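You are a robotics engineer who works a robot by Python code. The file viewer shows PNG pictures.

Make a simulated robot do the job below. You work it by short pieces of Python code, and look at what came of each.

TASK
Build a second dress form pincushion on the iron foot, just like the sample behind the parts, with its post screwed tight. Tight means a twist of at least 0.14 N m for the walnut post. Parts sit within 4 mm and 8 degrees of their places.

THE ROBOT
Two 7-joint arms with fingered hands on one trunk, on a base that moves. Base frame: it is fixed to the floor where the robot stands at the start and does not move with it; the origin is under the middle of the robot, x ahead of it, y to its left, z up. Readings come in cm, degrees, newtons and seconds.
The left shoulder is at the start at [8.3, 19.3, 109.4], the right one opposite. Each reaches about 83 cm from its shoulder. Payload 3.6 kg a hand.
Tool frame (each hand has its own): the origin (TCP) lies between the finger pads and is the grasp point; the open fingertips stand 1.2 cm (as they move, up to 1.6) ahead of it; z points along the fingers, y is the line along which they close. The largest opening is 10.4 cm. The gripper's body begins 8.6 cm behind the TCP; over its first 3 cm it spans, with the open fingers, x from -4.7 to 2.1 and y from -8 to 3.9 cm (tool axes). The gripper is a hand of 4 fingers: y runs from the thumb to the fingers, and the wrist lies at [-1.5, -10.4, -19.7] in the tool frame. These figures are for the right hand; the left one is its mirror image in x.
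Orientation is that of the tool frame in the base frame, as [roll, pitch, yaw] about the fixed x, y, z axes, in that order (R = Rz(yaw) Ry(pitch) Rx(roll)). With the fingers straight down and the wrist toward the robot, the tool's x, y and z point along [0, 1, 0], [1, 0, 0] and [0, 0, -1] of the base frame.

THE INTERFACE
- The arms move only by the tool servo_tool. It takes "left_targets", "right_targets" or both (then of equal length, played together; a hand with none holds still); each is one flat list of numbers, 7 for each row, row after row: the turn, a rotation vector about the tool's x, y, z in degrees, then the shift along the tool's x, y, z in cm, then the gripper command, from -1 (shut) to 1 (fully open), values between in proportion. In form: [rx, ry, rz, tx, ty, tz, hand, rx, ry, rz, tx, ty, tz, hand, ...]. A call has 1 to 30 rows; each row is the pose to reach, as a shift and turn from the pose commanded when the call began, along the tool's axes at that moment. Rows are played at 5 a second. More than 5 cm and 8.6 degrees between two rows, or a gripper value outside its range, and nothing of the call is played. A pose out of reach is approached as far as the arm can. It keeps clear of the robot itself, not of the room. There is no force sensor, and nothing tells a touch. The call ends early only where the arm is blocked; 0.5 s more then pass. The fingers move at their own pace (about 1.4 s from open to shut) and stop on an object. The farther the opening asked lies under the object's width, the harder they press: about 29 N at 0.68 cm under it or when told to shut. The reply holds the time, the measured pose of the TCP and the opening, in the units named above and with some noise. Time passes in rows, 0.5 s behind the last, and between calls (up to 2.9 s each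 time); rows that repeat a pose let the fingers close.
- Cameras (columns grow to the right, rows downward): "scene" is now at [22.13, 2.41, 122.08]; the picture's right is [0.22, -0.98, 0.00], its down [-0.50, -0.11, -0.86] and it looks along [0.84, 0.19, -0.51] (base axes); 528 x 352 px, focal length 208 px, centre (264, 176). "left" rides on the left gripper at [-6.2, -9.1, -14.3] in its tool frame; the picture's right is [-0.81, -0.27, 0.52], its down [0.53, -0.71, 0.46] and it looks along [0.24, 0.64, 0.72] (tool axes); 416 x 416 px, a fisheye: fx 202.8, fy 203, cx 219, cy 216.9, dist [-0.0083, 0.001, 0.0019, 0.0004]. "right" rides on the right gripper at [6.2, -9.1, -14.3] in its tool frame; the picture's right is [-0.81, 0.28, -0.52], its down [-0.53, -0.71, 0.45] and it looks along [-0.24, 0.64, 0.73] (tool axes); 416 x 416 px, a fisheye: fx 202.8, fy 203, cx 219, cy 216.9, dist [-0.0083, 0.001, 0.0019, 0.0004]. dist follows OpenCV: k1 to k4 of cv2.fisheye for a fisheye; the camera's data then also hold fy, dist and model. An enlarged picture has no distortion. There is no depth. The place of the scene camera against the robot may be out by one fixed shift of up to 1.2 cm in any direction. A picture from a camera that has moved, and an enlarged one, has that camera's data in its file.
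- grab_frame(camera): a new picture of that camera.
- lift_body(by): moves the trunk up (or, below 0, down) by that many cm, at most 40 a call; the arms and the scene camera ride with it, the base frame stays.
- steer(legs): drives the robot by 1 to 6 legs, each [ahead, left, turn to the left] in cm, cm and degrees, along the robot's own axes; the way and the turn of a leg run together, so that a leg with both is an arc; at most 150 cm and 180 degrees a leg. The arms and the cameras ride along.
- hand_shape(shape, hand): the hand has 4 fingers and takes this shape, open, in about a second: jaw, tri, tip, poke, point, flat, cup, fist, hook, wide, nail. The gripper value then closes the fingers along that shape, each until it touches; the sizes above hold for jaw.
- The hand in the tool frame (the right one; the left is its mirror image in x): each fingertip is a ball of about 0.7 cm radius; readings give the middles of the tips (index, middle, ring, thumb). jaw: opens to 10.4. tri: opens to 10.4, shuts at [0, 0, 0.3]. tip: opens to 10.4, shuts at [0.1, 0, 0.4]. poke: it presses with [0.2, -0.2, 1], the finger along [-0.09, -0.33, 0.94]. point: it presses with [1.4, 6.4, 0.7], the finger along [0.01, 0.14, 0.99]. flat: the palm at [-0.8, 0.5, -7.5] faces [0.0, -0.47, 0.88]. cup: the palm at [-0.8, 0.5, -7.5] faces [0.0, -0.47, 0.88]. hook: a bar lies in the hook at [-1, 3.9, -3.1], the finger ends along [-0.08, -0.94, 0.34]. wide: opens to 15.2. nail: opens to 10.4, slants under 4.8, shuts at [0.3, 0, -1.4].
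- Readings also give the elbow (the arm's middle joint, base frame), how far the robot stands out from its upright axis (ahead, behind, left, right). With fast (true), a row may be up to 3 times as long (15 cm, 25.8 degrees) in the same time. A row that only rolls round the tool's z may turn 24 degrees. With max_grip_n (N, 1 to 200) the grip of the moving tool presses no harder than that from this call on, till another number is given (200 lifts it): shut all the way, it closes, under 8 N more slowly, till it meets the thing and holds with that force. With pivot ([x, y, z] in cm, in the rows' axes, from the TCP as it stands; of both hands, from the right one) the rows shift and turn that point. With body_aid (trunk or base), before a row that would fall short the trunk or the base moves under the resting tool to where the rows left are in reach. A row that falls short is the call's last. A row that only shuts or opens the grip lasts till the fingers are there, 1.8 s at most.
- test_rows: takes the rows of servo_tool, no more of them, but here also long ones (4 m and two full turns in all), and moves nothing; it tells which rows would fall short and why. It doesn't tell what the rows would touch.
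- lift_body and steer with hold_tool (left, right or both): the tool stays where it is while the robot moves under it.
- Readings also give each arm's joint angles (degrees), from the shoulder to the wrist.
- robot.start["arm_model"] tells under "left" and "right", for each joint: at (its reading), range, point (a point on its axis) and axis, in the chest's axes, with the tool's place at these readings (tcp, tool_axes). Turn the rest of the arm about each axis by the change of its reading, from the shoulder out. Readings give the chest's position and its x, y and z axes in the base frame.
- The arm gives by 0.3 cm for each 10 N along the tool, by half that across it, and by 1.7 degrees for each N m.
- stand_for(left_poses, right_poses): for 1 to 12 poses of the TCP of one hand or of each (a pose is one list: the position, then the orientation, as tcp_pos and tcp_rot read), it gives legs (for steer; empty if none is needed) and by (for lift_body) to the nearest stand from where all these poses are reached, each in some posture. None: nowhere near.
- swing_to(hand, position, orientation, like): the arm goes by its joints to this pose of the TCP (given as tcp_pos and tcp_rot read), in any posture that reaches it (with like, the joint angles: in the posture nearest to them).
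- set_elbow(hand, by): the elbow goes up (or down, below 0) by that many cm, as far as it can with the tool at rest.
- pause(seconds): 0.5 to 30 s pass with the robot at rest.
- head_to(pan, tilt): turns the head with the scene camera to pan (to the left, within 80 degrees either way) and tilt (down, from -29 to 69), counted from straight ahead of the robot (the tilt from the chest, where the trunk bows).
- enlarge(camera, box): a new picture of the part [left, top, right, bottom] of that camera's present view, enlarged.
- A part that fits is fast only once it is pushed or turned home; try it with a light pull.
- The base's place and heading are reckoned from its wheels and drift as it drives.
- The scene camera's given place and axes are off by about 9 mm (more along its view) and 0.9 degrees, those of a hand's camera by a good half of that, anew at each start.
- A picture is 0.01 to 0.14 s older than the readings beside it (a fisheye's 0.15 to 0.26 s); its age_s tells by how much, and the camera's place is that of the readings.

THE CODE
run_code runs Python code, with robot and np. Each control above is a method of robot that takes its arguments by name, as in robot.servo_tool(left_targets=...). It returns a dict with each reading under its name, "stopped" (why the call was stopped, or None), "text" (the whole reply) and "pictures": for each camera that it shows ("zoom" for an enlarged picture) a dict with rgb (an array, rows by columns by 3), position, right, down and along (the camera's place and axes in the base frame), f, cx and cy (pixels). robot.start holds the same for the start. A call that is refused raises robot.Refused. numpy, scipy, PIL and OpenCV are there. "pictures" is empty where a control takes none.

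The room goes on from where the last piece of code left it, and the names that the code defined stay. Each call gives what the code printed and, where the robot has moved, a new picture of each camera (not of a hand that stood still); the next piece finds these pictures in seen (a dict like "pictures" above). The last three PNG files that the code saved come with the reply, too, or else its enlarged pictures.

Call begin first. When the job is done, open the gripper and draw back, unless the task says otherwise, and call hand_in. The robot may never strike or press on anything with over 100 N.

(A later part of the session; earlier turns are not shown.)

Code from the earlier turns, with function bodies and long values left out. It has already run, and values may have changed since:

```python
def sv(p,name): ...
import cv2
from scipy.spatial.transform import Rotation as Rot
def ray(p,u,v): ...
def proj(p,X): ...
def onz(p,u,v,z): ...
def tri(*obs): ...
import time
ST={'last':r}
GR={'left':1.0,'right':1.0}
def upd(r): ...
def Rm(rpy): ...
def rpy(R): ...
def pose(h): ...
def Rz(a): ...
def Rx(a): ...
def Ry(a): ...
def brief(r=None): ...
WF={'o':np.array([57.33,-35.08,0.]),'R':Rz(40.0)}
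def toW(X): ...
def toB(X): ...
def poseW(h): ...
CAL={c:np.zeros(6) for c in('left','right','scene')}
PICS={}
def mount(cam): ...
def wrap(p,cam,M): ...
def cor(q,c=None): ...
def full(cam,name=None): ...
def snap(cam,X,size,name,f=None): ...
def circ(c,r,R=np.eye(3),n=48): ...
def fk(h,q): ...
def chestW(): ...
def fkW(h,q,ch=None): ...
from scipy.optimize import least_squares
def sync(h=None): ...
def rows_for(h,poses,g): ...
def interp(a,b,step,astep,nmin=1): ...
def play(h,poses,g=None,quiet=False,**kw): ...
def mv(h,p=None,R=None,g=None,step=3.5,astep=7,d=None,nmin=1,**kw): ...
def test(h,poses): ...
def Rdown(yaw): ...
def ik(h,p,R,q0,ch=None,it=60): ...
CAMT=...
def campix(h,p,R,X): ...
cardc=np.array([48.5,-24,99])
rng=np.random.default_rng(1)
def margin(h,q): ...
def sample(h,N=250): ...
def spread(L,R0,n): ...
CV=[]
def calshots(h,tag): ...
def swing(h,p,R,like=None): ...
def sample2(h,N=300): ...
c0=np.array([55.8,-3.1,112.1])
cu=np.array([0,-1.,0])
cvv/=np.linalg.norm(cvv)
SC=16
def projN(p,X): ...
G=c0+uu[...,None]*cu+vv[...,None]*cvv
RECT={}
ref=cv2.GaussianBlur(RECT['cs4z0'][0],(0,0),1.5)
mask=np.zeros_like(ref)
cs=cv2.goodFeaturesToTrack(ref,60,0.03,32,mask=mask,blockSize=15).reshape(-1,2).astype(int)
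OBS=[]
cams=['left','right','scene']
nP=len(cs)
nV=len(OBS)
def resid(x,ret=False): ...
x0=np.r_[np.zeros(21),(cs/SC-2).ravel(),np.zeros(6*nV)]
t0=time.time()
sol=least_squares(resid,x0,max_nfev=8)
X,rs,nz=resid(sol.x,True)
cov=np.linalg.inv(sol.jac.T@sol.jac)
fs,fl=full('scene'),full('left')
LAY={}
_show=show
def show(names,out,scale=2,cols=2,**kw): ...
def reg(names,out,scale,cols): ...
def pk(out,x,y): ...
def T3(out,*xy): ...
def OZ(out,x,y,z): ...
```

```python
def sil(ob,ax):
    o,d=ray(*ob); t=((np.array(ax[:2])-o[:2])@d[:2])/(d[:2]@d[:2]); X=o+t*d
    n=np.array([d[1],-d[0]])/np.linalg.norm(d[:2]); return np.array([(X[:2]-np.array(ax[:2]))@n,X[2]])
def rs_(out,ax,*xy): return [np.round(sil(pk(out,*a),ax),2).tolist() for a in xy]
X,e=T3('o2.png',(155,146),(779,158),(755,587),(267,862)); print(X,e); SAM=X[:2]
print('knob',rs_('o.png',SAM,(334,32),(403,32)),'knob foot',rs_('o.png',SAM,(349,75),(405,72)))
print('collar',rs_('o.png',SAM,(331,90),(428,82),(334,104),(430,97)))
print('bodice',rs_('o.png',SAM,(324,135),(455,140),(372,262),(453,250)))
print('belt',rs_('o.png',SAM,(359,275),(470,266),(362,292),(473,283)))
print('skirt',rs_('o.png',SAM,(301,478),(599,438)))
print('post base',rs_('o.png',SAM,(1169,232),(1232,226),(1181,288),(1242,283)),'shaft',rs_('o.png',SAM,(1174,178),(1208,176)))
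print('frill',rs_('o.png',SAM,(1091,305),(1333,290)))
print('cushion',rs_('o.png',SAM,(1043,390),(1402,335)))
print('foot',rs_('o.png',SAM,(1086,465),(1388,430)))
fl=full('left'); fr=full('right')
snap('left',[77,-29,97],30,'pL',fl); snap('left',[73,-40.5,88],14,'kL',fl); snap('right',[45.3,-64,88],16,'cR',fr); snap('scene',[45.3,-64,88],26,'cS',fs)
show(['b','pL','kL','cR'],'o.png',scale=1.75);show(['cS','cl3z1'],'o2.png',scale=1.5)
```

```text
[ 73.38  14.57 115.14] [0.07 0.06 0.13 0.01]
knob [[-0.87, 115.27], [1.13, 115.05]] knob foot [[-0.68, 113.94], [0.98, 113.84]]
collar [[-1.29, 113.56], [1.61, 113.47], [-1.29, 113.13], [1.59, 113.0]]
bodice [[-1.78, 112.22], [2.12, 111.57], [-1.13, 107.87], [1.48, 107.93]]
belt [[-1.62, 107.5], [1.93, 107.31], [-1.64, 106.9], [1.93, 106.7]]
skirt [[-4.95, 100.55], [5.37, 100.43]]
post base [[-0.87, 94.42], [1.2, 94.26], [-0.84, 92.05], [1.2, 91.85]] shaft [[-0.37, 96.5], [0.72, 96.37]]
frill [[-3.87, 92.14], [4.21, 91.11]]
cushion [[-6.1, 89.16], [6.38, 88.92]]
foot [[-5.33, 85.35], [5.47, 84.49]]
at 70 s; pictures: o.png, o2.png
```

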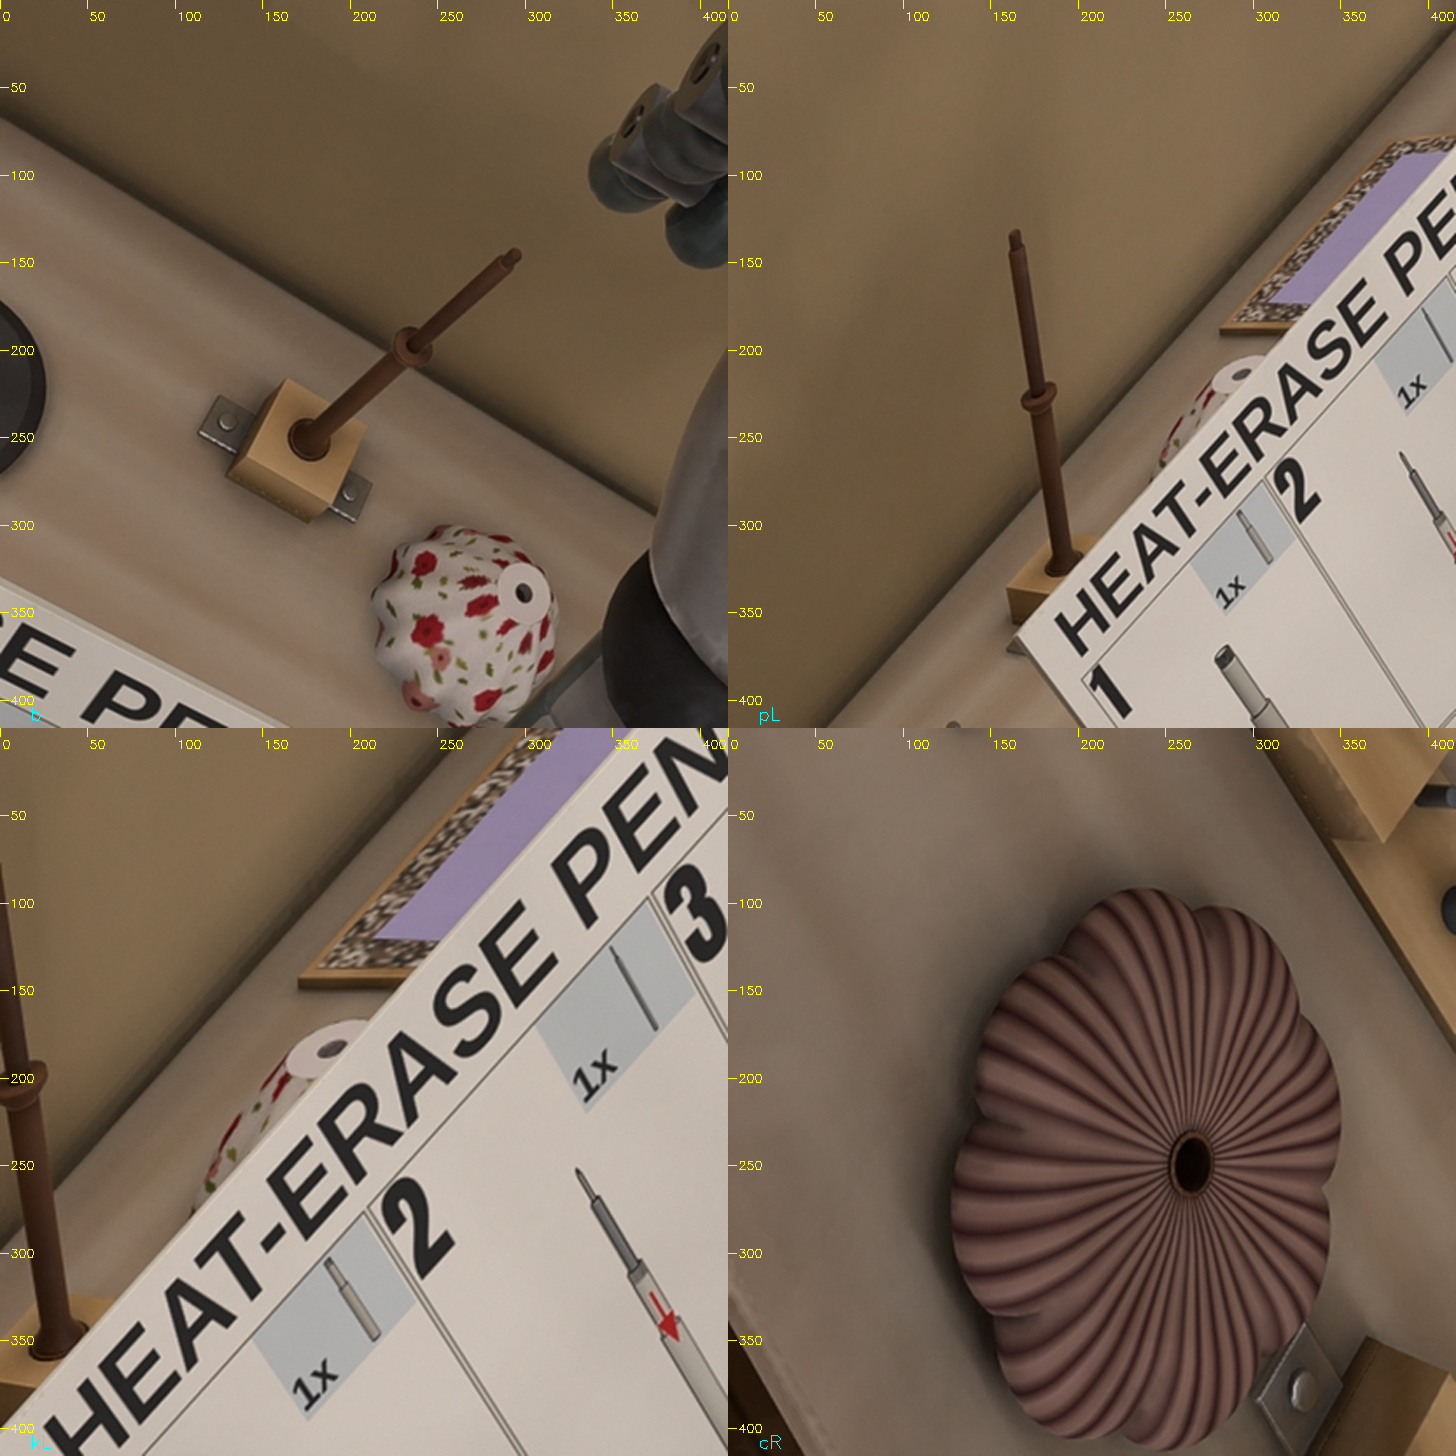

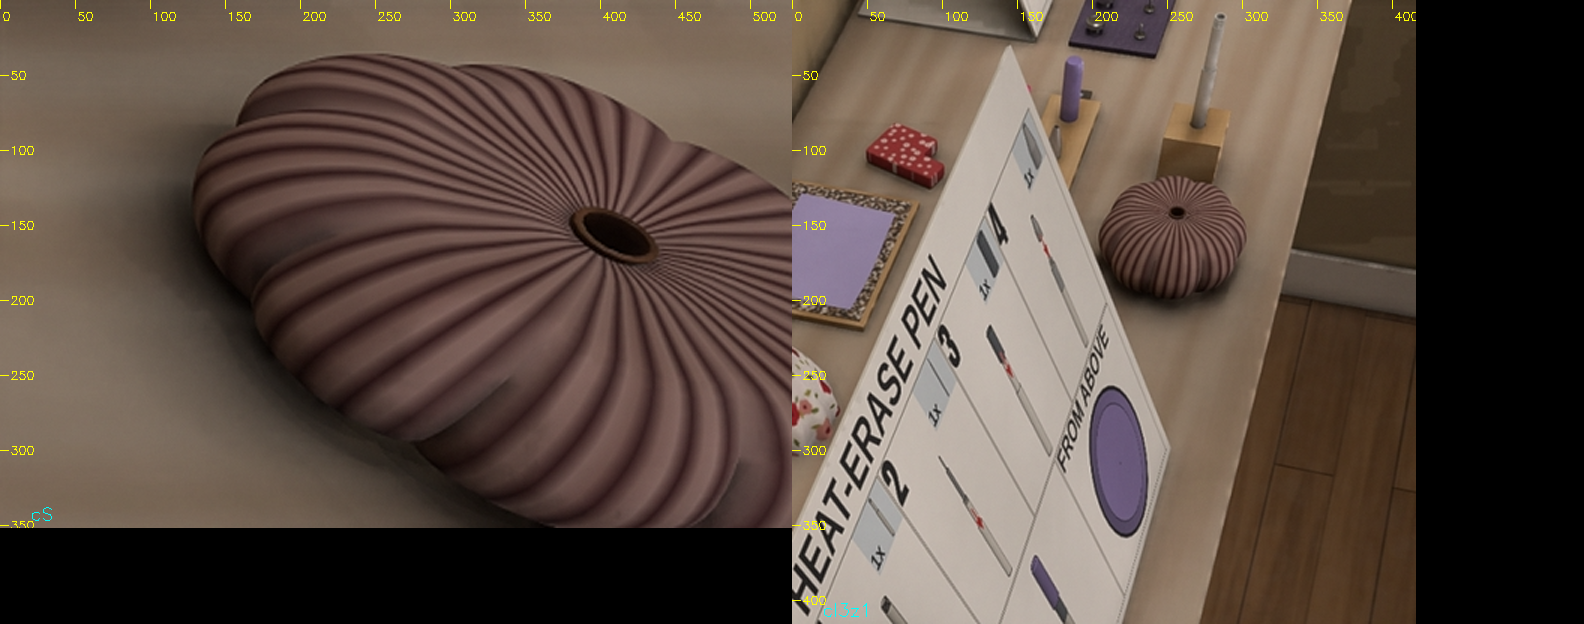

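```python
PT=T3('o.png',(516,253),(1014,233)); print('post top',PT); print('shoulder',T3('o.png',(508,261),(1016,251))); print('flange',T3('o.png',(413,346),(1039,396))); print('base top',T3('o.png',(309,439),(1064,562)))
print('post r',rs_('o.png',PT[0],(1008,255),(1026,252),(1019,330),(1039,328),(1021,400),(1058,396),(1037,480),(1063,478)))
SK=T3('o.png',(523,593),(1241,375),(332,1048)); print('skirt',SK)
print('skirt hole r',[np.linalg.norm(OZ('o.png',*a,SK[0][2])-SK[0]) for a in[(523,583),(515,592),(532,594),(524,603),(523,563),(498,592),(550,594)]])
CU=tri(pk('o.png',1191,1165),pk('o2.png',615,235),pk('o2.png',1177,212)); print('cushion',CU)
print('cushion hole r',[np.linalg.norm(OZ('o.png',*a,CU[0][2])-CU[0]) for a in[(1193,1135),(1190,1195),(1174,1165),(1209,1165)]])
print('cushion rim',[OZ('o.png',*a,88)-CU[0] for a in[(1140,888),(1170,1452),(952,1210),(1341,1120)]])
print('pen holder',OZ('o2.png',1166,140,89),OZ('o2.png',1228,146,89),OZ('o2.png',1220,16,97))
print('wall line',OZ('o.png',5,120,85.2),OZ('o.png',650,512,85.2))
print('holder',OZ('o.png',288,379,88),OZ('o.png',365,428,88),OZ('o.png',235,462,88))
reg(['cl0z0','cl1z0','cl2z0','cl3z0','cl4z0','cl5z0','cl6z0','cl3z1','cl5z1'],'m',1,3)
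print('card base corner',T3('m',(84,238),(901,339),(461,691),(973,729),(209,1230)))
print('card TL',T3('m',(110,155),(492,139),(51,635),(38,1177)),'TR',T3('m',(561,862),(856,957)))
```

```text
post top (array([ 75.79, -29.27, 108.39]), array([0.01, 0.01]))
shoulder (array([ 75.99, -29.4 , 107.44]), array([0.04, 0.04]))
flange (array([ 75.84, -29.33,  99.53]), array([0.02, 0.02]))
base top (array([ 75.73, -29.26,  88.4 ]), array([0.02, 0.02]))
post r [[-0.41, 107.52], [0.38, 107.26], [-0.44, 103.6], [0.47, 103.24], [-0.86, 99.78], [0.91, 99.13], [-0.71, 94.6], [0.6, 94.08]]
skirt (array([ 72.68, -41.26,  91.38]), array([0.03, 0.03, 0.03]))
skirt hole r [np.float64(0.4558471473323568), np.float64(0.44898615782367435), np.float64(0.4971688836493955), np.float64(0.5037337977211808), np.float64(1.4369896523633157), np.float64(1.3883973297550674), np.float64(1.5199750559260685)]
cushion (array([ 45.14, -67.5 ,  89.51]), array([0.07, 0.07, 0.09]))
cushion hole r [np.float64(0.6702149933390259), np.float64(0.6343648028572672), np.float64(0.6474041979867855), np.float64(0.5234374387211733)]
cushion rim [array([ 3.45,  5.49, -1.51]), array([-3.95, -4.75, -1.51]), array([-5.47,  4.07, -1.51]), array([ 4.89, -3.85, -1.51])]
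pen holder [ 48.11 -77.56  89.  ] [ 42.62 -78.08  89.  ] [ 45.89 -80.8   97.  ]
wall line [84.55 -8.58 85.2 ] [ 84.5  -50.19  85.2 ]
holder [ 78.23 -27.07  88.  ] [ 78.04 -31.69  88.  ] [ 72.94 -26.62  88.  ]
card base corner (array([59.09, -3.44, 86.17]), array([0.13, 0.13, 0.18, 0.16, 0.03]))
card TL (array([ 55.75,  -3.78, 111.34]), array([0.03, 0.06, 0.08, 0.07])) TR (array([ 55.53, -45.5 , 111.51]), array([0.01, 0.01]))
at 70 s; pictures: none, as the robot has not moved
```

```python
mv('left',[42,8,128],Rdown(0))
mv('right',[40,-26,128],Rdown(75))
p,R=poseW('left')
names=[]
for sh,g in[('jaw',-0.6),('tri',-0.6),('tip',-0.6),('nail',-0.4),('wide',0.65)]:
    r=upd(robot.hand_shape(shape=sh,hand='left')); GR['left']=1
    print(sh,'open',r['left_fingertips'],r['left_gripper_width'])
    mv('left',g=g,quiet=True); r=ST['last']; print(sh,g,r['left_fingertips'],r['left_gripper_width'])
    f=full('right'); snap('right',p+R@np.array([0,-2,-7]),30,'h'+sh,f); names.append('h'+sh)
    f=full('left'); snap('left',p+R@np.array([0,0,-1]),16,'o'+sh,f)
snap('right',p+R@np.array([0,-8,-12]),60,'hall')
show(names+['hall'],'o.png',scale=1.25,cols=3,marks=[p,p+R@np.array([0,0,-7.5])])
show(['o'+n[1:] for n in names],'o2.png',scale=1.25,cols=3,marks=[p])
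```

```text
left at [ 41.91   7.88 128.13] [179.8   0.1  89.8] err [-0.09 -0.12  0.13] [-0.1 -0.2 -0.2] w 10.36 q [-20.4, 146.8, 57.0, 117.6, 97.6, -63.9, 77.6]
right at [ 39.99 -25.98 127.79] [-179.6    0.3  165.1] err [-0.01  0.02 -0.21] [-0.46 -0.19  0.1 ] w 10.41 q [-30.5, 114.2, 61.2, 95.9, 136.5, -78.3, -47.4]
jaw open [[-0.7, 5.83, 0.31], [1.11, 5.92, 0.44], [2.78, 6.09, -0.03], [0.0, -5.9, 0.22]] 10.36
jaw -0.6 [[-0.56, 1.71, 0.42], [1.06, 1.86, 0.45], [2.68, 1.73, 0.03], [0.01, -1.83, 0.25]] 2.0
tri open [[-0.74, 5.47, 0.35], [0.9, 5.77, 0.42], [2.42, -0.63, -5.12], [0.02, -5.83, 0.26]] 9.74
tri -0.6 [[-0.88, 1.64, 0.44], [0.83, 1.75, 0.46], [2.49, -0.72, -5.62], [-0.02, -1.62, 0.3]] 1.66
tip open [[-0.07, 5.66, 0.27], [0.94, -0.48, -4.42], [2.5, -0.73, -5.5], [-0.03, -5.95, 0.23]] 9.24
tip -0.6 [[-0.05, 1.38, 0.26], [0.96, -0.41, -4.71], [2.5, -0.73, -5.5], [-0.08, -1.55, 0.2]] 1.89
nail open [[0.01, 5.64, 0.33], [0.96, -0.41, -4.71], [2.5, -0.73, -5.5], [0.06, -5.86, 0.17]] 10.15
nail -0.4 [[-0.22, 1.96, -1.5], [0.96, -0.36, -4.86], [2.5, -0.74, -5.58], [-0.22, -2.15, -1.59]] 2.96
wide open [[-0.6, 8.09, -1.43], [1.11, 7.97, -1.07], [2.83, 7.74, -1.36], [0.12, -8.12, -1.43]] 15.03
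wide 0.65 [[-0.62, 6.87, -0.25], [1.07, 6.82, -0.18], [2.71, 7.13, -0.57], [0.05, -7.0, -0.49]] 12.39
at 87 s; pictures: scene, right, left, o.png, o2.png
```

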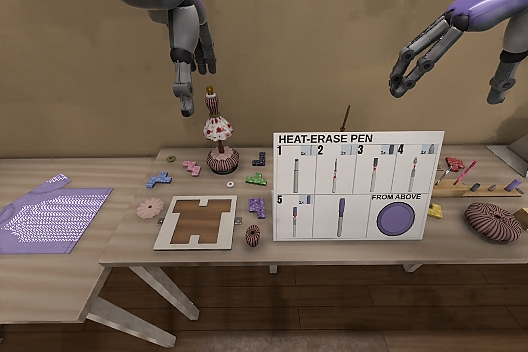

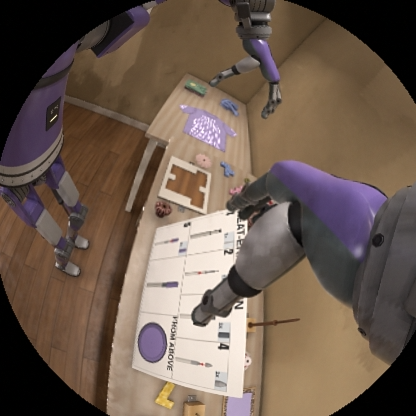

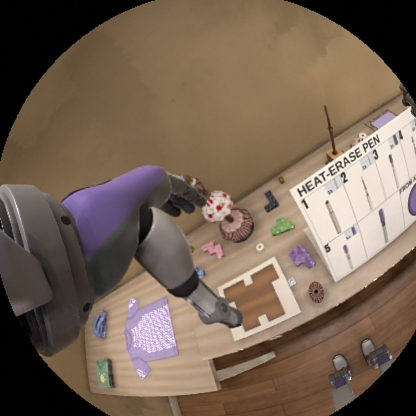

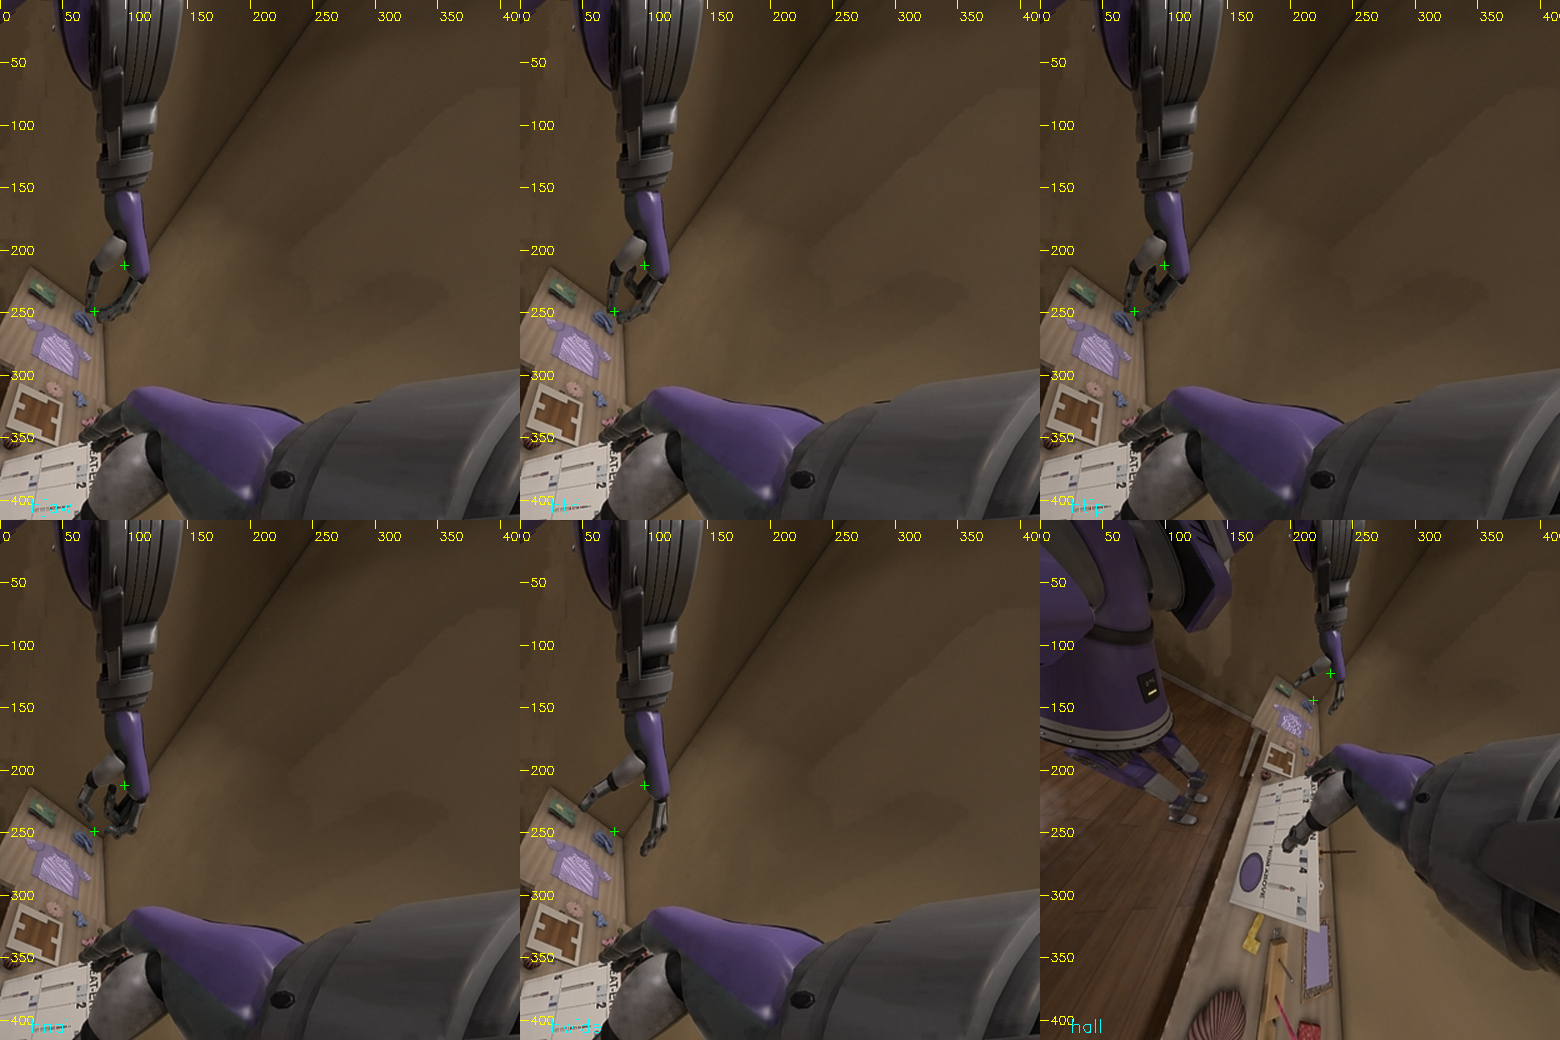

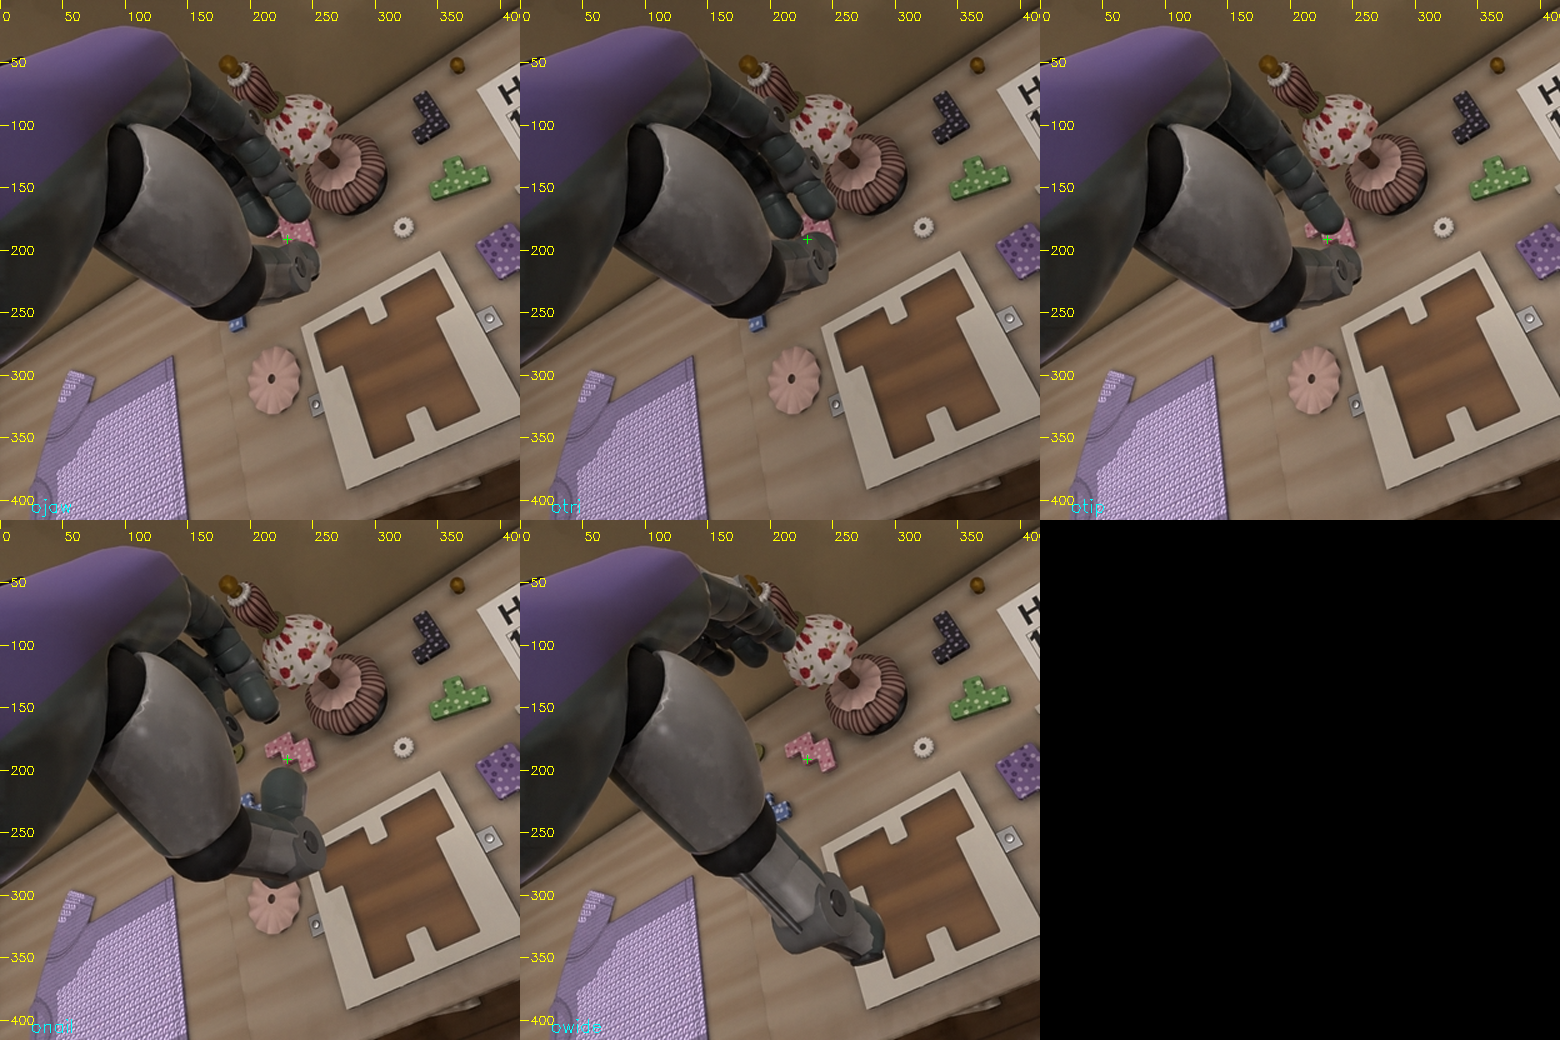

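```python
mv('right',[38,-38,132],Rdown(30))
upd(robot.hand_shape(shape='tri',hand='left')); GR['left']=1
mv('left',[48,2,124],Rdown(-85),g=-0.6)
upd(robot.head_to(pan=10,tilt=8)); upd(robot.pause(seconds=0.5))
p,R=poseW('left'); f=full('scene','sf'); print(f['position'])
tips=[p+R@np.array(t) for t in ST['last']['left_fingertips']]
P=fkW('left',ST['last']['left_joint angles'])[2]
snap('scene',p+R@np.array([0,-1,-4]),26,'h1',f); snap('scene',p+R@np.array([0,-8,-13]),60,'h2',f)
gridp=[p+R@np.array([0,y,z]) for y in range(-8,9,2) for z in range(-10,1,2)]
show(['h1'],'o.png',scale=2.5,marks=gridp,curves=[circ(t,0.7,R@Ry(90)) for t in tips])
show(['h2','sf'],'o2.png',scale=2,cols=1,marks=list(P[3:])+[p,p+R@CAMT['left'][0]],curves=[circ(P[5],6,R@Ry(90)),circ(p+R@CAMT['left'][0],3,R@Ry(90)),circ(P[4],6,Ry(90)),circ((P[4]+P[5])/2,6,Ry(90))])
```

```text
right at [ 38.08 -38.08 131.9 ] [179.9   0.  120.2] err [ 0.08 -0.08 -0.1 ] [ 0.05 -0.09  0.2 ] w 10.41 q [-11.7, 99.5, 57.4, 98.0, 112.5, -85.2, -10.0]
left at [ 47.78   2.41 124.36] [179.9   0.    9.3] err [-0.22  0.41  0.36] [-0.1  -0.01  4.3 ] w 1.86 q [-61.9, 146.7, 91.7, 84.9, 120.2, -68.7, -28.7]
[ 14.02   1.16 147.42]
at 95 s; pictures: scene, right, left, o.png, o2.png
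```

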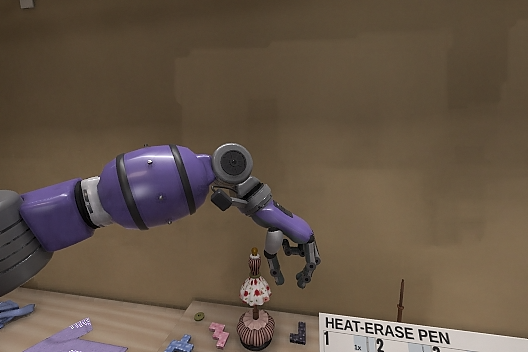

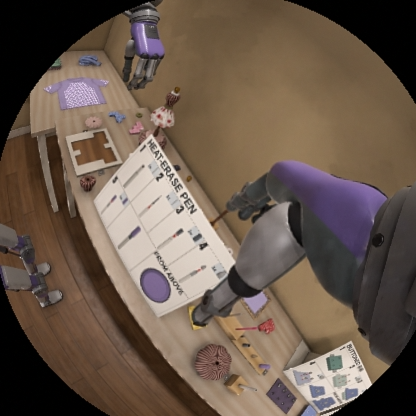

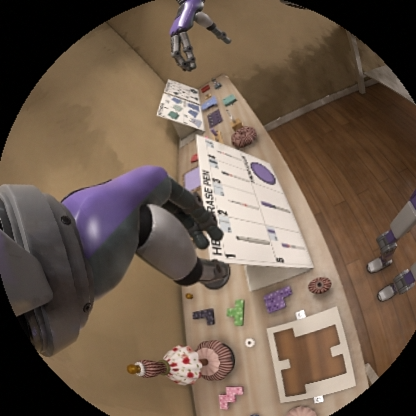

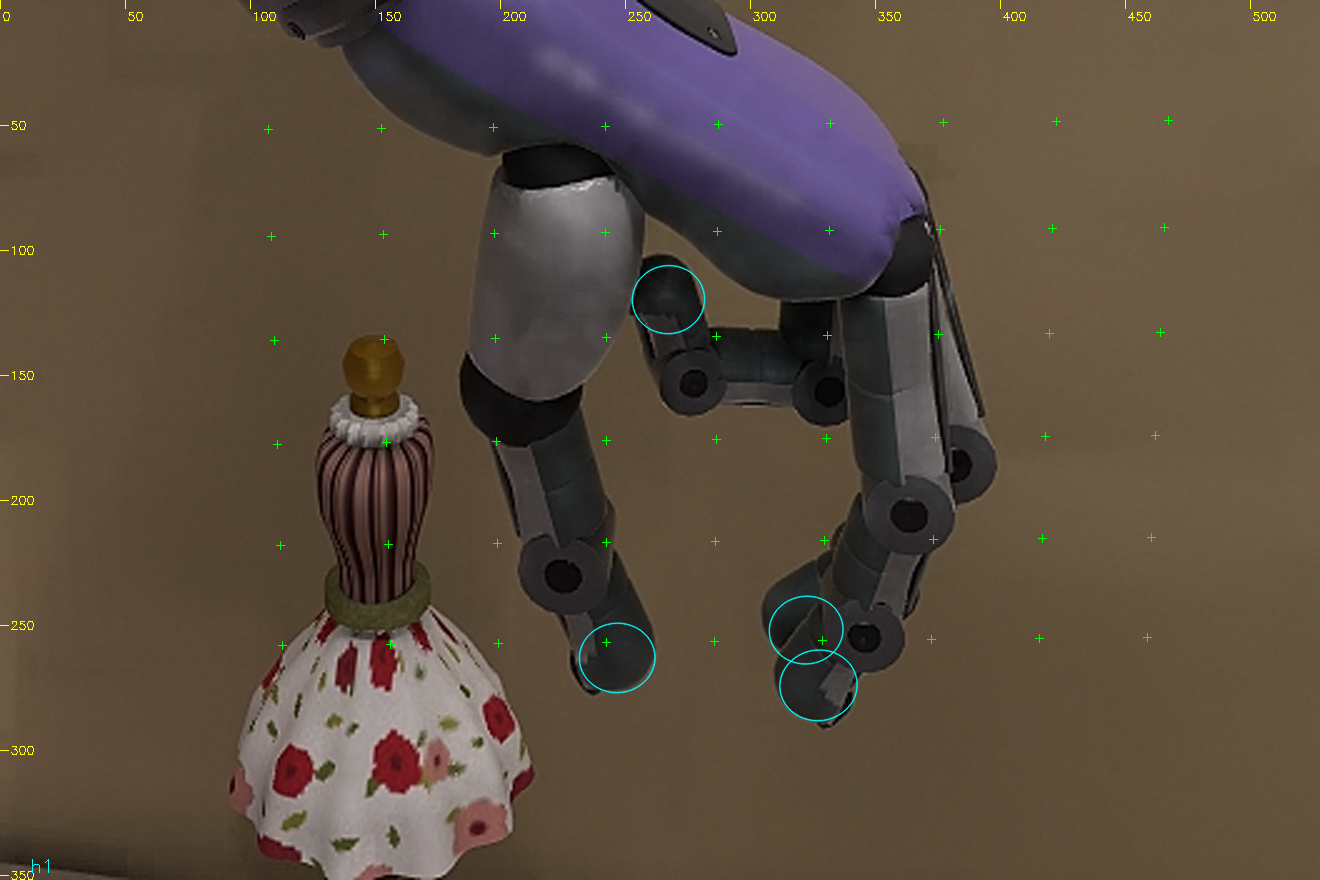

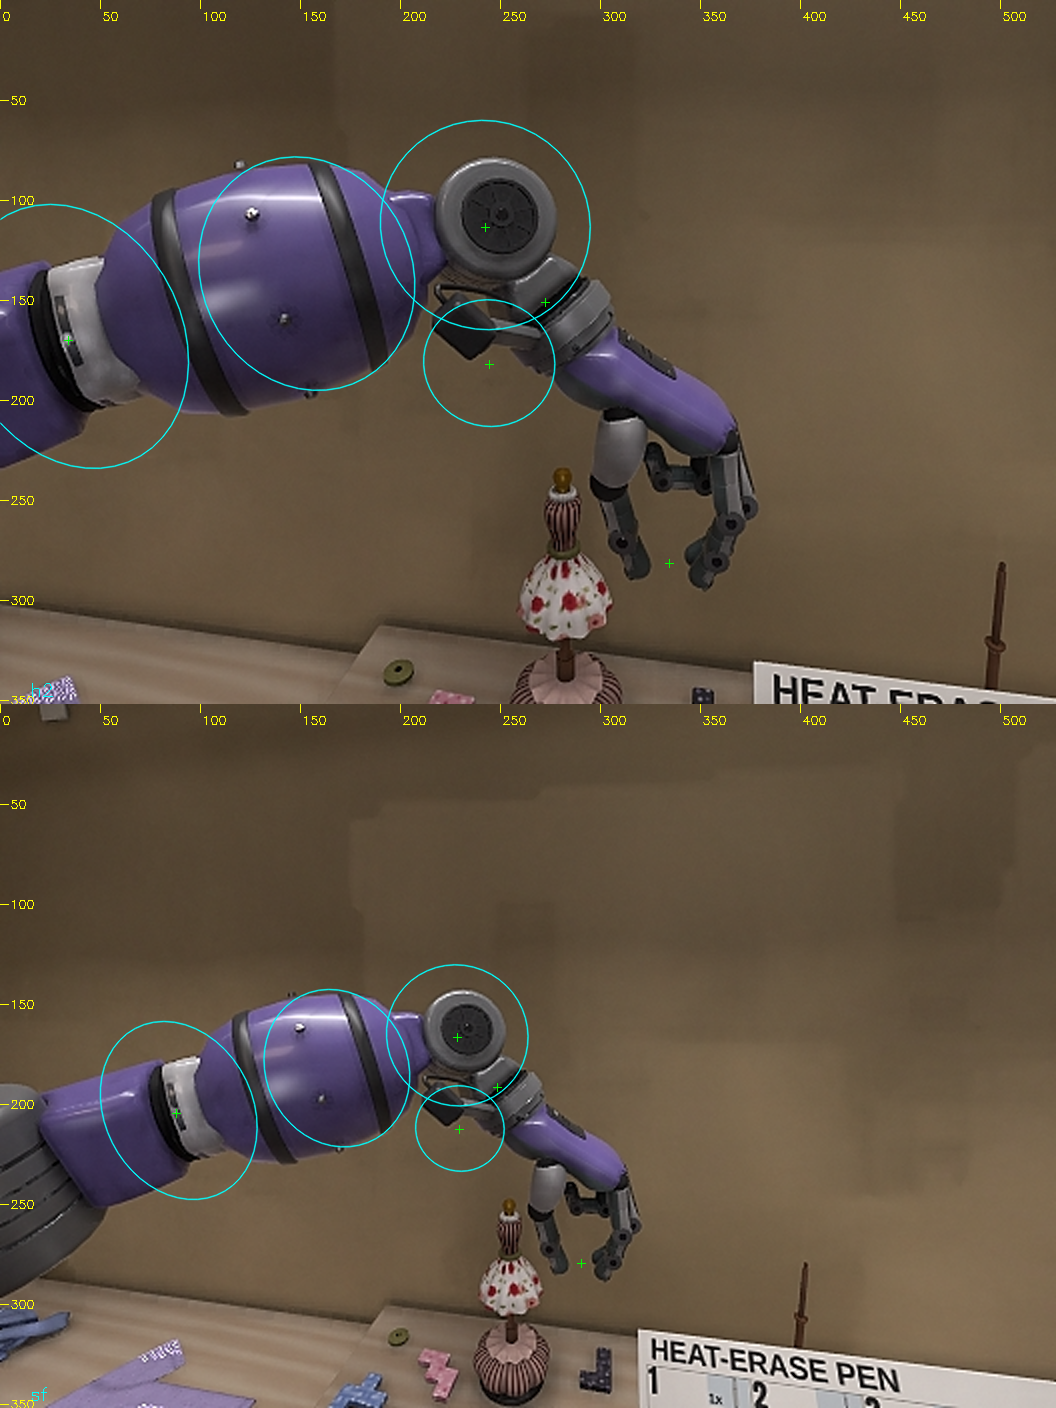

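```python
sync('left')
FOOT=np.array([69.85,-12.8]); SAM=np.array([73.4,14.5]); POST=np.array([75.8,-29.3]); TZ=85.2
OB={'post_holder':True,'build':93.0,'skirt':True}
def seg2(P,a,b):
    a=np.array(a,float);b=np.array(b,float); t=np.clip(((P-a)@(b-a))/((b-a)@(b-a)),0,1); return np.linalg.norm(P-a-t[:,None]*(b-a),axis=1)
def cyl(P,c,r,z0,z1):
    a=np.linalg.norm(P[:,:2]-c,axis=1)-r; b=np.maximum(P[:,2]-z1,z0-P[:,2]); return np.where((a<0)&(b<0),np.maximum(a,b),np.hypot(np.maximum(a,0),np.maximum(b,0)))
def sdf(P):
    V=[(40.6,85.2),(55.7,111.6),(59.2,85.2)]; Q=P[:,[0,2]]
    d=np.min([seg2(Q,V[i],V[(i+1)%3]) for i in range(3)],axis=0)
    ins=np.all([((V[(i+1)%3][0]-V[i][0])*(Q[:,1]-V[i][1])-(V[(i+1)%3][1]-V[i][1])*(Q[:,0]-V[i][0]))<0 for i in range(3)],axis=0)
    dy=np.maximum(P[:,1]+3.5,-45.6-P[:,1]); d=np.where(ins,-d,d)
    D={'card':np.where((d<0)&(dy<0),np.maximum(d,dy),np.hypot(np.maximum(d,0),np.maximum(dy,0)))}
    D['sample']=np.min([cyl(P,SAM,6.3,85,91.5),cyl(P,SAM,5.3,99,104),cyl(P,SAM,3,85,113),cyl(P,SAM,1.2,85,116.4)],axis=0)
    D['wall']=85-P[:,0]; D['table']=np.hypot(np.maximum(35-P[:,0],0),np.maximum(P[:,2]-86.2,0))
    if OB['post_holder']: D['post']=cyl(P,POST,0.8,85,108.5)
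    D['pen']=np.minimum(cyl(P,np.array([45.9,-80.8]),1,85,97),cyl(P,np.array([45.7,-80.3]),3.6,85,89))
    return D
HS=np.array([[1.5,-4.5,-12,3.3],[1.3,-1,-9.5,2.9],[1.2,2,-7.5,2.9],[-6.2,-9.8,-15.5,2.8],[-0.5,-3.3,-6.5,1.8]])
def spheres(h,q,ch=None):
    p,R,P=fkW(h,q,ch); S=[];N=[]
    for t in(0.3,0.65,1): S.append(np.r_[P[1]+(P[3]-P[1])*t,5.8]);N.append('upper')
    S.append(np.r_[P[4],4.5]);N.append('fore')
    for t in(0.3,0.48,0.65): S.append(np.r_[P[4]+(P[5]-P[4])*t,6.0]);N.append('fore')
    S.append(np.r_[P[5],4.8]);N.append('wrist'); S.append(np.r_[P[6],3.6]);N.append('wrist')
    for k,s in enumerate(HS): S.append(np.r_[p+R@(s[:3]*[1 if h=='left' else -1,1,1]),s[3]]);N.append('cam' if k==3 else 'hand')
    return np.array(S),N
def clear(h,q=None,ch=None):
    q=ST['last'][h+'_joint angles'] if q is None else q
    S,N=spheres(h,q,ch); D=sdf(S[:,:3]); best=(99,'','')
    for k,d in D.items():
        d=d-S[:,3]
        if k=='table': d=np.where([n=='hand' for n in N],99,d)
        i=int(np.argmin(d))
        if d[i]<best[0]: best=(round(float(d[i]),1),N[i],k)
    return best
def chest_at(xb,yb,z,hd=0):
    t=(130.4-z)/19.9; return np.array([xb,yb,0])+Rz(hd)@np.array([-0.3+7.1*t,0,z]),Rz(hd)@Ry(10.3+22.7*t)
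SEEDS=[[120,35,-70,70,-100,80,-140],[120,35,-70,70,80,-80,30],[150,35,-100,70,90,-60,0],[90,35,-30,70,60,-70,30],[-20,130,60,80,110,-70,20],[60,35,-10,70,30,-60,30],[140,20,-110,50,120,-50,-30]]
def sols(h,p,R,ch=None,n=1):
    out=[]
    for s in SEEDS:
        for j in range(n):
            q,e=ik(h,p,R,np.array(s)+(rng.normal(0,15,7) if j else 0),ch,it=30)
            if e<2e-3: out.append((clear(h,q,ch),round(margin(h,q)),np.round(q)))
    return sorted(out,key=lambda x:-min(x[0][0],x[1]/2))
t0=time.time()
for xb,yb,z in[(12,0,120),(12,-10,120),(12,-10,112),(12,-20,118)]:
    for yaw in(-40,-60,-80):
        s=sols('left',[*FOOT,88.5],Rdown(yaw),chest_at(xb,yb,z)); print(xb,yb,z,yaw,s[:1],len(s))
print(time.time()-t0)
```

```text
12 0 120 -40 [((-1.2, 'cam', 'card'), 23, array([  98.,    6.,  -88.,   69., -122.,   52., -149.]))] 6
12 0 120 -60 [((0.0, 'cam', 'card'), 28, array([ 95.,   5., -82.,  61.,  76., -50.,  -6.]))] 5
12 0 120 -80 [((2.5, 'cam', 'card'), 22, array([ 95.,  -1., -76.,  46.,  92., -58., -43.]))] 5
12 -10 120 -40 [((-1.1, 'cam', 'card'), 2, array([ 132.,    5., -145.,   83.,   89.,  -11.,   47.]))] 6
12 -10 120 -60 [((0.0, 'cam', 'card'), 44, array([ 93.,  21., -79.,  74.,  78., -52., -11.]))] 5
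12 -10 120 -80 [((2.5, 'cam', 'card'), 39, array([ 92.,  16., -74.,  61.,  93., -61., -44.]))] 5
12 -10 112 -40 [((-1.1, 'cam', 'card'), 9, array([ 151.,   12., -138.,   94.,   92.,  -20.,   44.]))] 6
12 -10 112 -60 [((0.0, 'cam', 'card'), 48, array([107.,  25., -74.,  87.,  77., -62.,  -1.]))] 5
12 -10 112 -80 [((2.5, 'cam', 'card'), 44, array([106.,  21., -71.,  76.,  92., -68., -31.]))] 5
12 -20 118 -40 [((-1.2, 'cam', 'card'), 34, array([ 119.,   36., -113.,   92.,   78.,  -34.,   25.]))] 7
12 -20 118 -60 [((0.0, 'cam', 'card'), 59, array([ 94.,  36., -74.,  83.,  84., -56., -19.]))] 6
12 -20 118 -80 [((2.5, 'cam', 'card'), 49, array([ 94.,  31., -70.,  71.,  97., -66., -49.]))] 5
1.4691712856292725
at 95 s; pictures: none, as the robot has not moved
```

```python
mv('left',[42,25,134],Rdown(-30),g=1)
for h,p,R in[('left',[45,25,134],Rdown(-30)),('right',[45,-30,134],Rdown(30))]:
    q,e=ik(h,p,R,[120,45,-70,90,80,-80,10]); print(q,e)
    q0=np.array(ST['last'][h+'_joint angles'])
    print([(fkW(h,q0+(q-q0)*t)[0].round().tolist(),clear(h,q0+(q-q0)*t)[0]) for t in np.linspace(0,1,7)])
```

```text
left at [ 42.06  25.05 133.87] [179.8  -0.2  60.2] err [ 0.06  0.05 -0.13] [ 0.07 -0.27  0.2 ] w 9.84 q [-31.2, 113.7, 76.9, 104.0, 109.3, -78.1, 11.1]
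[118.08  60.74 -65.69  97.37  97.43 -90.7   11.3 ] 1.556934111020096e-05
[([42.0, 25.0, 134.0], 35.9), ([40.0, 34.0, 135.0], 40.1), ([38.0, 40.0, 133.0], 42.1), ([39.0, 40.0, 130.0], 41.4), ([41.0, 36.0, 129.0], 38.5), ([44.0, 30.0, 130.0], 34.6), ([45.0, 25.0, 134.0], 33.9)]
[117.73  63.94 -65.38  91.72  98.9  -91.79   2.13] 5.994180479460394e-05
[([38.0, -38.0, 132.0], 28.8), ([37.0, -42.0, 131.0], 28.4), ([37.0, -42.0, 129.0], 26.6), ([39.0, -41.0, 128.0], 24.5), ([41.0, -37.0, 128.0], 23.6), ([44.0, -33.0, 130.0], 24.8), ([45.0, -30.0, 134.0], 28.1)]
at 97 s; pictures: scene, left
```

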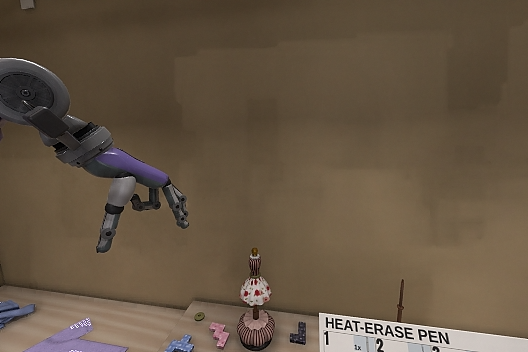

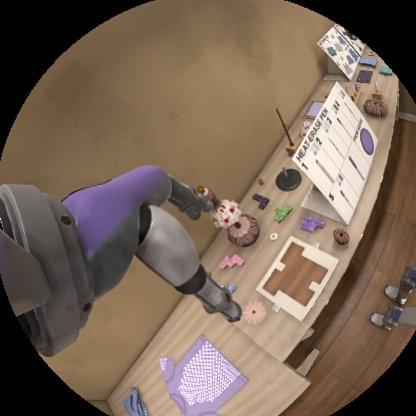

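```python
for h,p,R in[('left',[45,25,134],Rdown(-30)),('right',[45,-30,134],Rdown(30))]:
    q,e=ik(h,p,R,[120,45,-70,90,80,-80,10]); swing(h,p,R,q)
CARDX=resid(sol.x,True)[0].copy(); CARDok=sorted({int(j) for n,o in OBS for j in o[:,0]})
def cardobs(q):
    m=(projN(q,G)).astype('float32'); g=cv2.cvtColor(np.ascontiguousarray(q['rgb']).astype('uint8'),cv2.COLOR_RGB2GRAY)
    im=cv2.GaussianBlur(cv2.remap(g,m[...,0]-.5,m[...,1]-.5,cv2.INTER_CUBIC),(0,0),1.0); H,Wd=g.shape; o=[]
    for j in CARDok:
        x,y=cs[j]; T=ref[y-18:y+19,x-18:x+19]; x0,y0=max(x-70,0),max(y-70,0); Wn=im[y0:y+71,x0:x+71]
        c=cv2.matchTemplate(Wn,T,cv2.TM_CCOEFF_NORMED); _,mx,_,(a,b)=cv2.minMaxLoc(c)
        if mx<0.88 or a in(0,c.shape[1]-1) or b in(0,c.shape[0]-1): continue
        da=(c[b,a-1]-c[b,a+1])/(2*(c[b,a-1]-2*mx+c[b,a+1])); db=(c[b-1,a]-c[b+1,a])/(2*(c[b-1,a]-2*mx+c[b+1,a]))
        xx,yy=x0+a+18+da,y0+b+18+db
        uv=[cv2.getRectSubPix(m[...,k].copy(),(1,1),(xx,yy))[0,0] for k in(0,1)]
        if 6<uv[0]<Wd-6 and 6<uv[1]<H-6: o.append((j,uv[0],uv[1],xx,yy))
    if len(o)<8: return None
    o=np.array(o); Hh,inl=cv2.findHomography(cs[o[:,0].astype(int)].astype('float32'),o[:,3:].astype('float32'),cv2.RANSAC,1.2)
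    o=o[inl.ravel()>0]; return o if len(o)>=8 else None
def register(cams_=('scene','left','right'),apply=True):
    out=[]
    for c in cams_:
        for rep in range(2):
            f=full(c); u,v=proj(f,cardc); H,Wd=f['rgb'].shape[:2]
            if not(40<u<Wd-40 and 30<v<H-30): continue
            q=snap(c,cardc,55 if c=='scene' else 45,'reg',f); o=cardobs(q)
            if o is None: continue
            Xc=CARDX[o[:,0].astype(int)]
            def rr(x): return (projN(q,(Xc-cardc)@Rot.from_rotvec(x[3:],degrees=True).as_matrix().T+cardc+x[:3])-o[:,1:3]).ravel()
            s=least_squares(rr,np.zeros(6)); print(c,len(o),s.x,round(float(np.sqrt(np.mean(s.fun**2))),2)); out.append(s.x)
    if apply and out:
        x=np.mean(out,0); Rr=Rz(x[5]); t=np.array([x[0],x[1],0])
        WF['o']=WF['o']+WF['R']@(cardc+t-Rr@cardc); WF['R']=WF['R']@Rr; sync()
def baseW():
    b=ST['last']['robot x, y, heading']; return np.r_[toW([b[0],b[1],0])[:2],b[2]-rpy(WF['R'])[2]]
def drive(x,y,hd=0):
    b=baseW(); d=Rz(-b[2])@np.array([x-b[0],y-b[1],0])
    r=upd(robot.steer(legs=[[float(d[0]),float(d[1]),float(hd-b[2])]])); print('stopped',r['stopped']); upd(robot.pause(seconds=0.7)); sync(); print('base',baseW())
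def lookat(X):
    c=full('scene')['position']; d=np.array(X)-c; b=baseW()
    pan=np.degrees(np.arctan2(d[1],d[0]))-b[2]; el=np.degrees(np.arctan2(-d[2],np.hypot(d[0],d[1])))
    upd(robot.head_to(pan=float(np.clip(pan,-79,79)),tilt=float(np.clip(el,-28,68)))); upd(robot.pause(seconds=0.5))
drive(11,0); lookat(cardc); register(); print(baseW()); brief()
```

```text
left swung None [ 44.93  25.14 134.  ] [-179.8   -0.2   59.9] [-1.6, 126.8, 39.3, 97.2, 128.2, -64.2, -0.7]
right swung None [ 44.9  -30.12 133.92] [180.    0.1 119.8] [-0.3, 124.9, 33.4, 92.1, 131.3, -65.4, -10.4]
stopped None
base [10.68 -0.06  0.  ]
scene 44 [-0.46  0.18 -0.06  0.05  0.11 -0.14] 0.07
scene 44 [-0.46  0.18 -0.06  0.05  0.11 -0.14] 0.07
right 47 [-0.02 -0.   -0.07 -0.01 -0.09 -0.1 ] 0.04
right 47 [-0.02 -0.   -0.07 -0.01 -0.09 -0.1 ] 0.04
[10.87 -0.23  0.12]
t 111.1 stopped None
left [83.37, 20.08, 133.93] [-179.8, -0.1, 100.3] w 9.84 tri q [-2.6, 126.8, 39.0, 97.2, 128.1, -63.5, -0.9] el [46.21, 12.01, 146.9]
right [119.16, -21.94, 134.11] [-179.9, 0.1, 160.2] w 10.41 jaw q [-0.3, 124.9, 33.5, 92.0, 131.3, -65.4, -10.5] el [101.29, -55.28, 146.31]
base [65.55, -28.26, 40.0] chest [65.98, -27.45, 128.78] trunk [-50.4, 3.2]
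at 111 s; pictures: scene, right, left, 247_zoom.png, 251_zoom.png, 253_zoom.png
```

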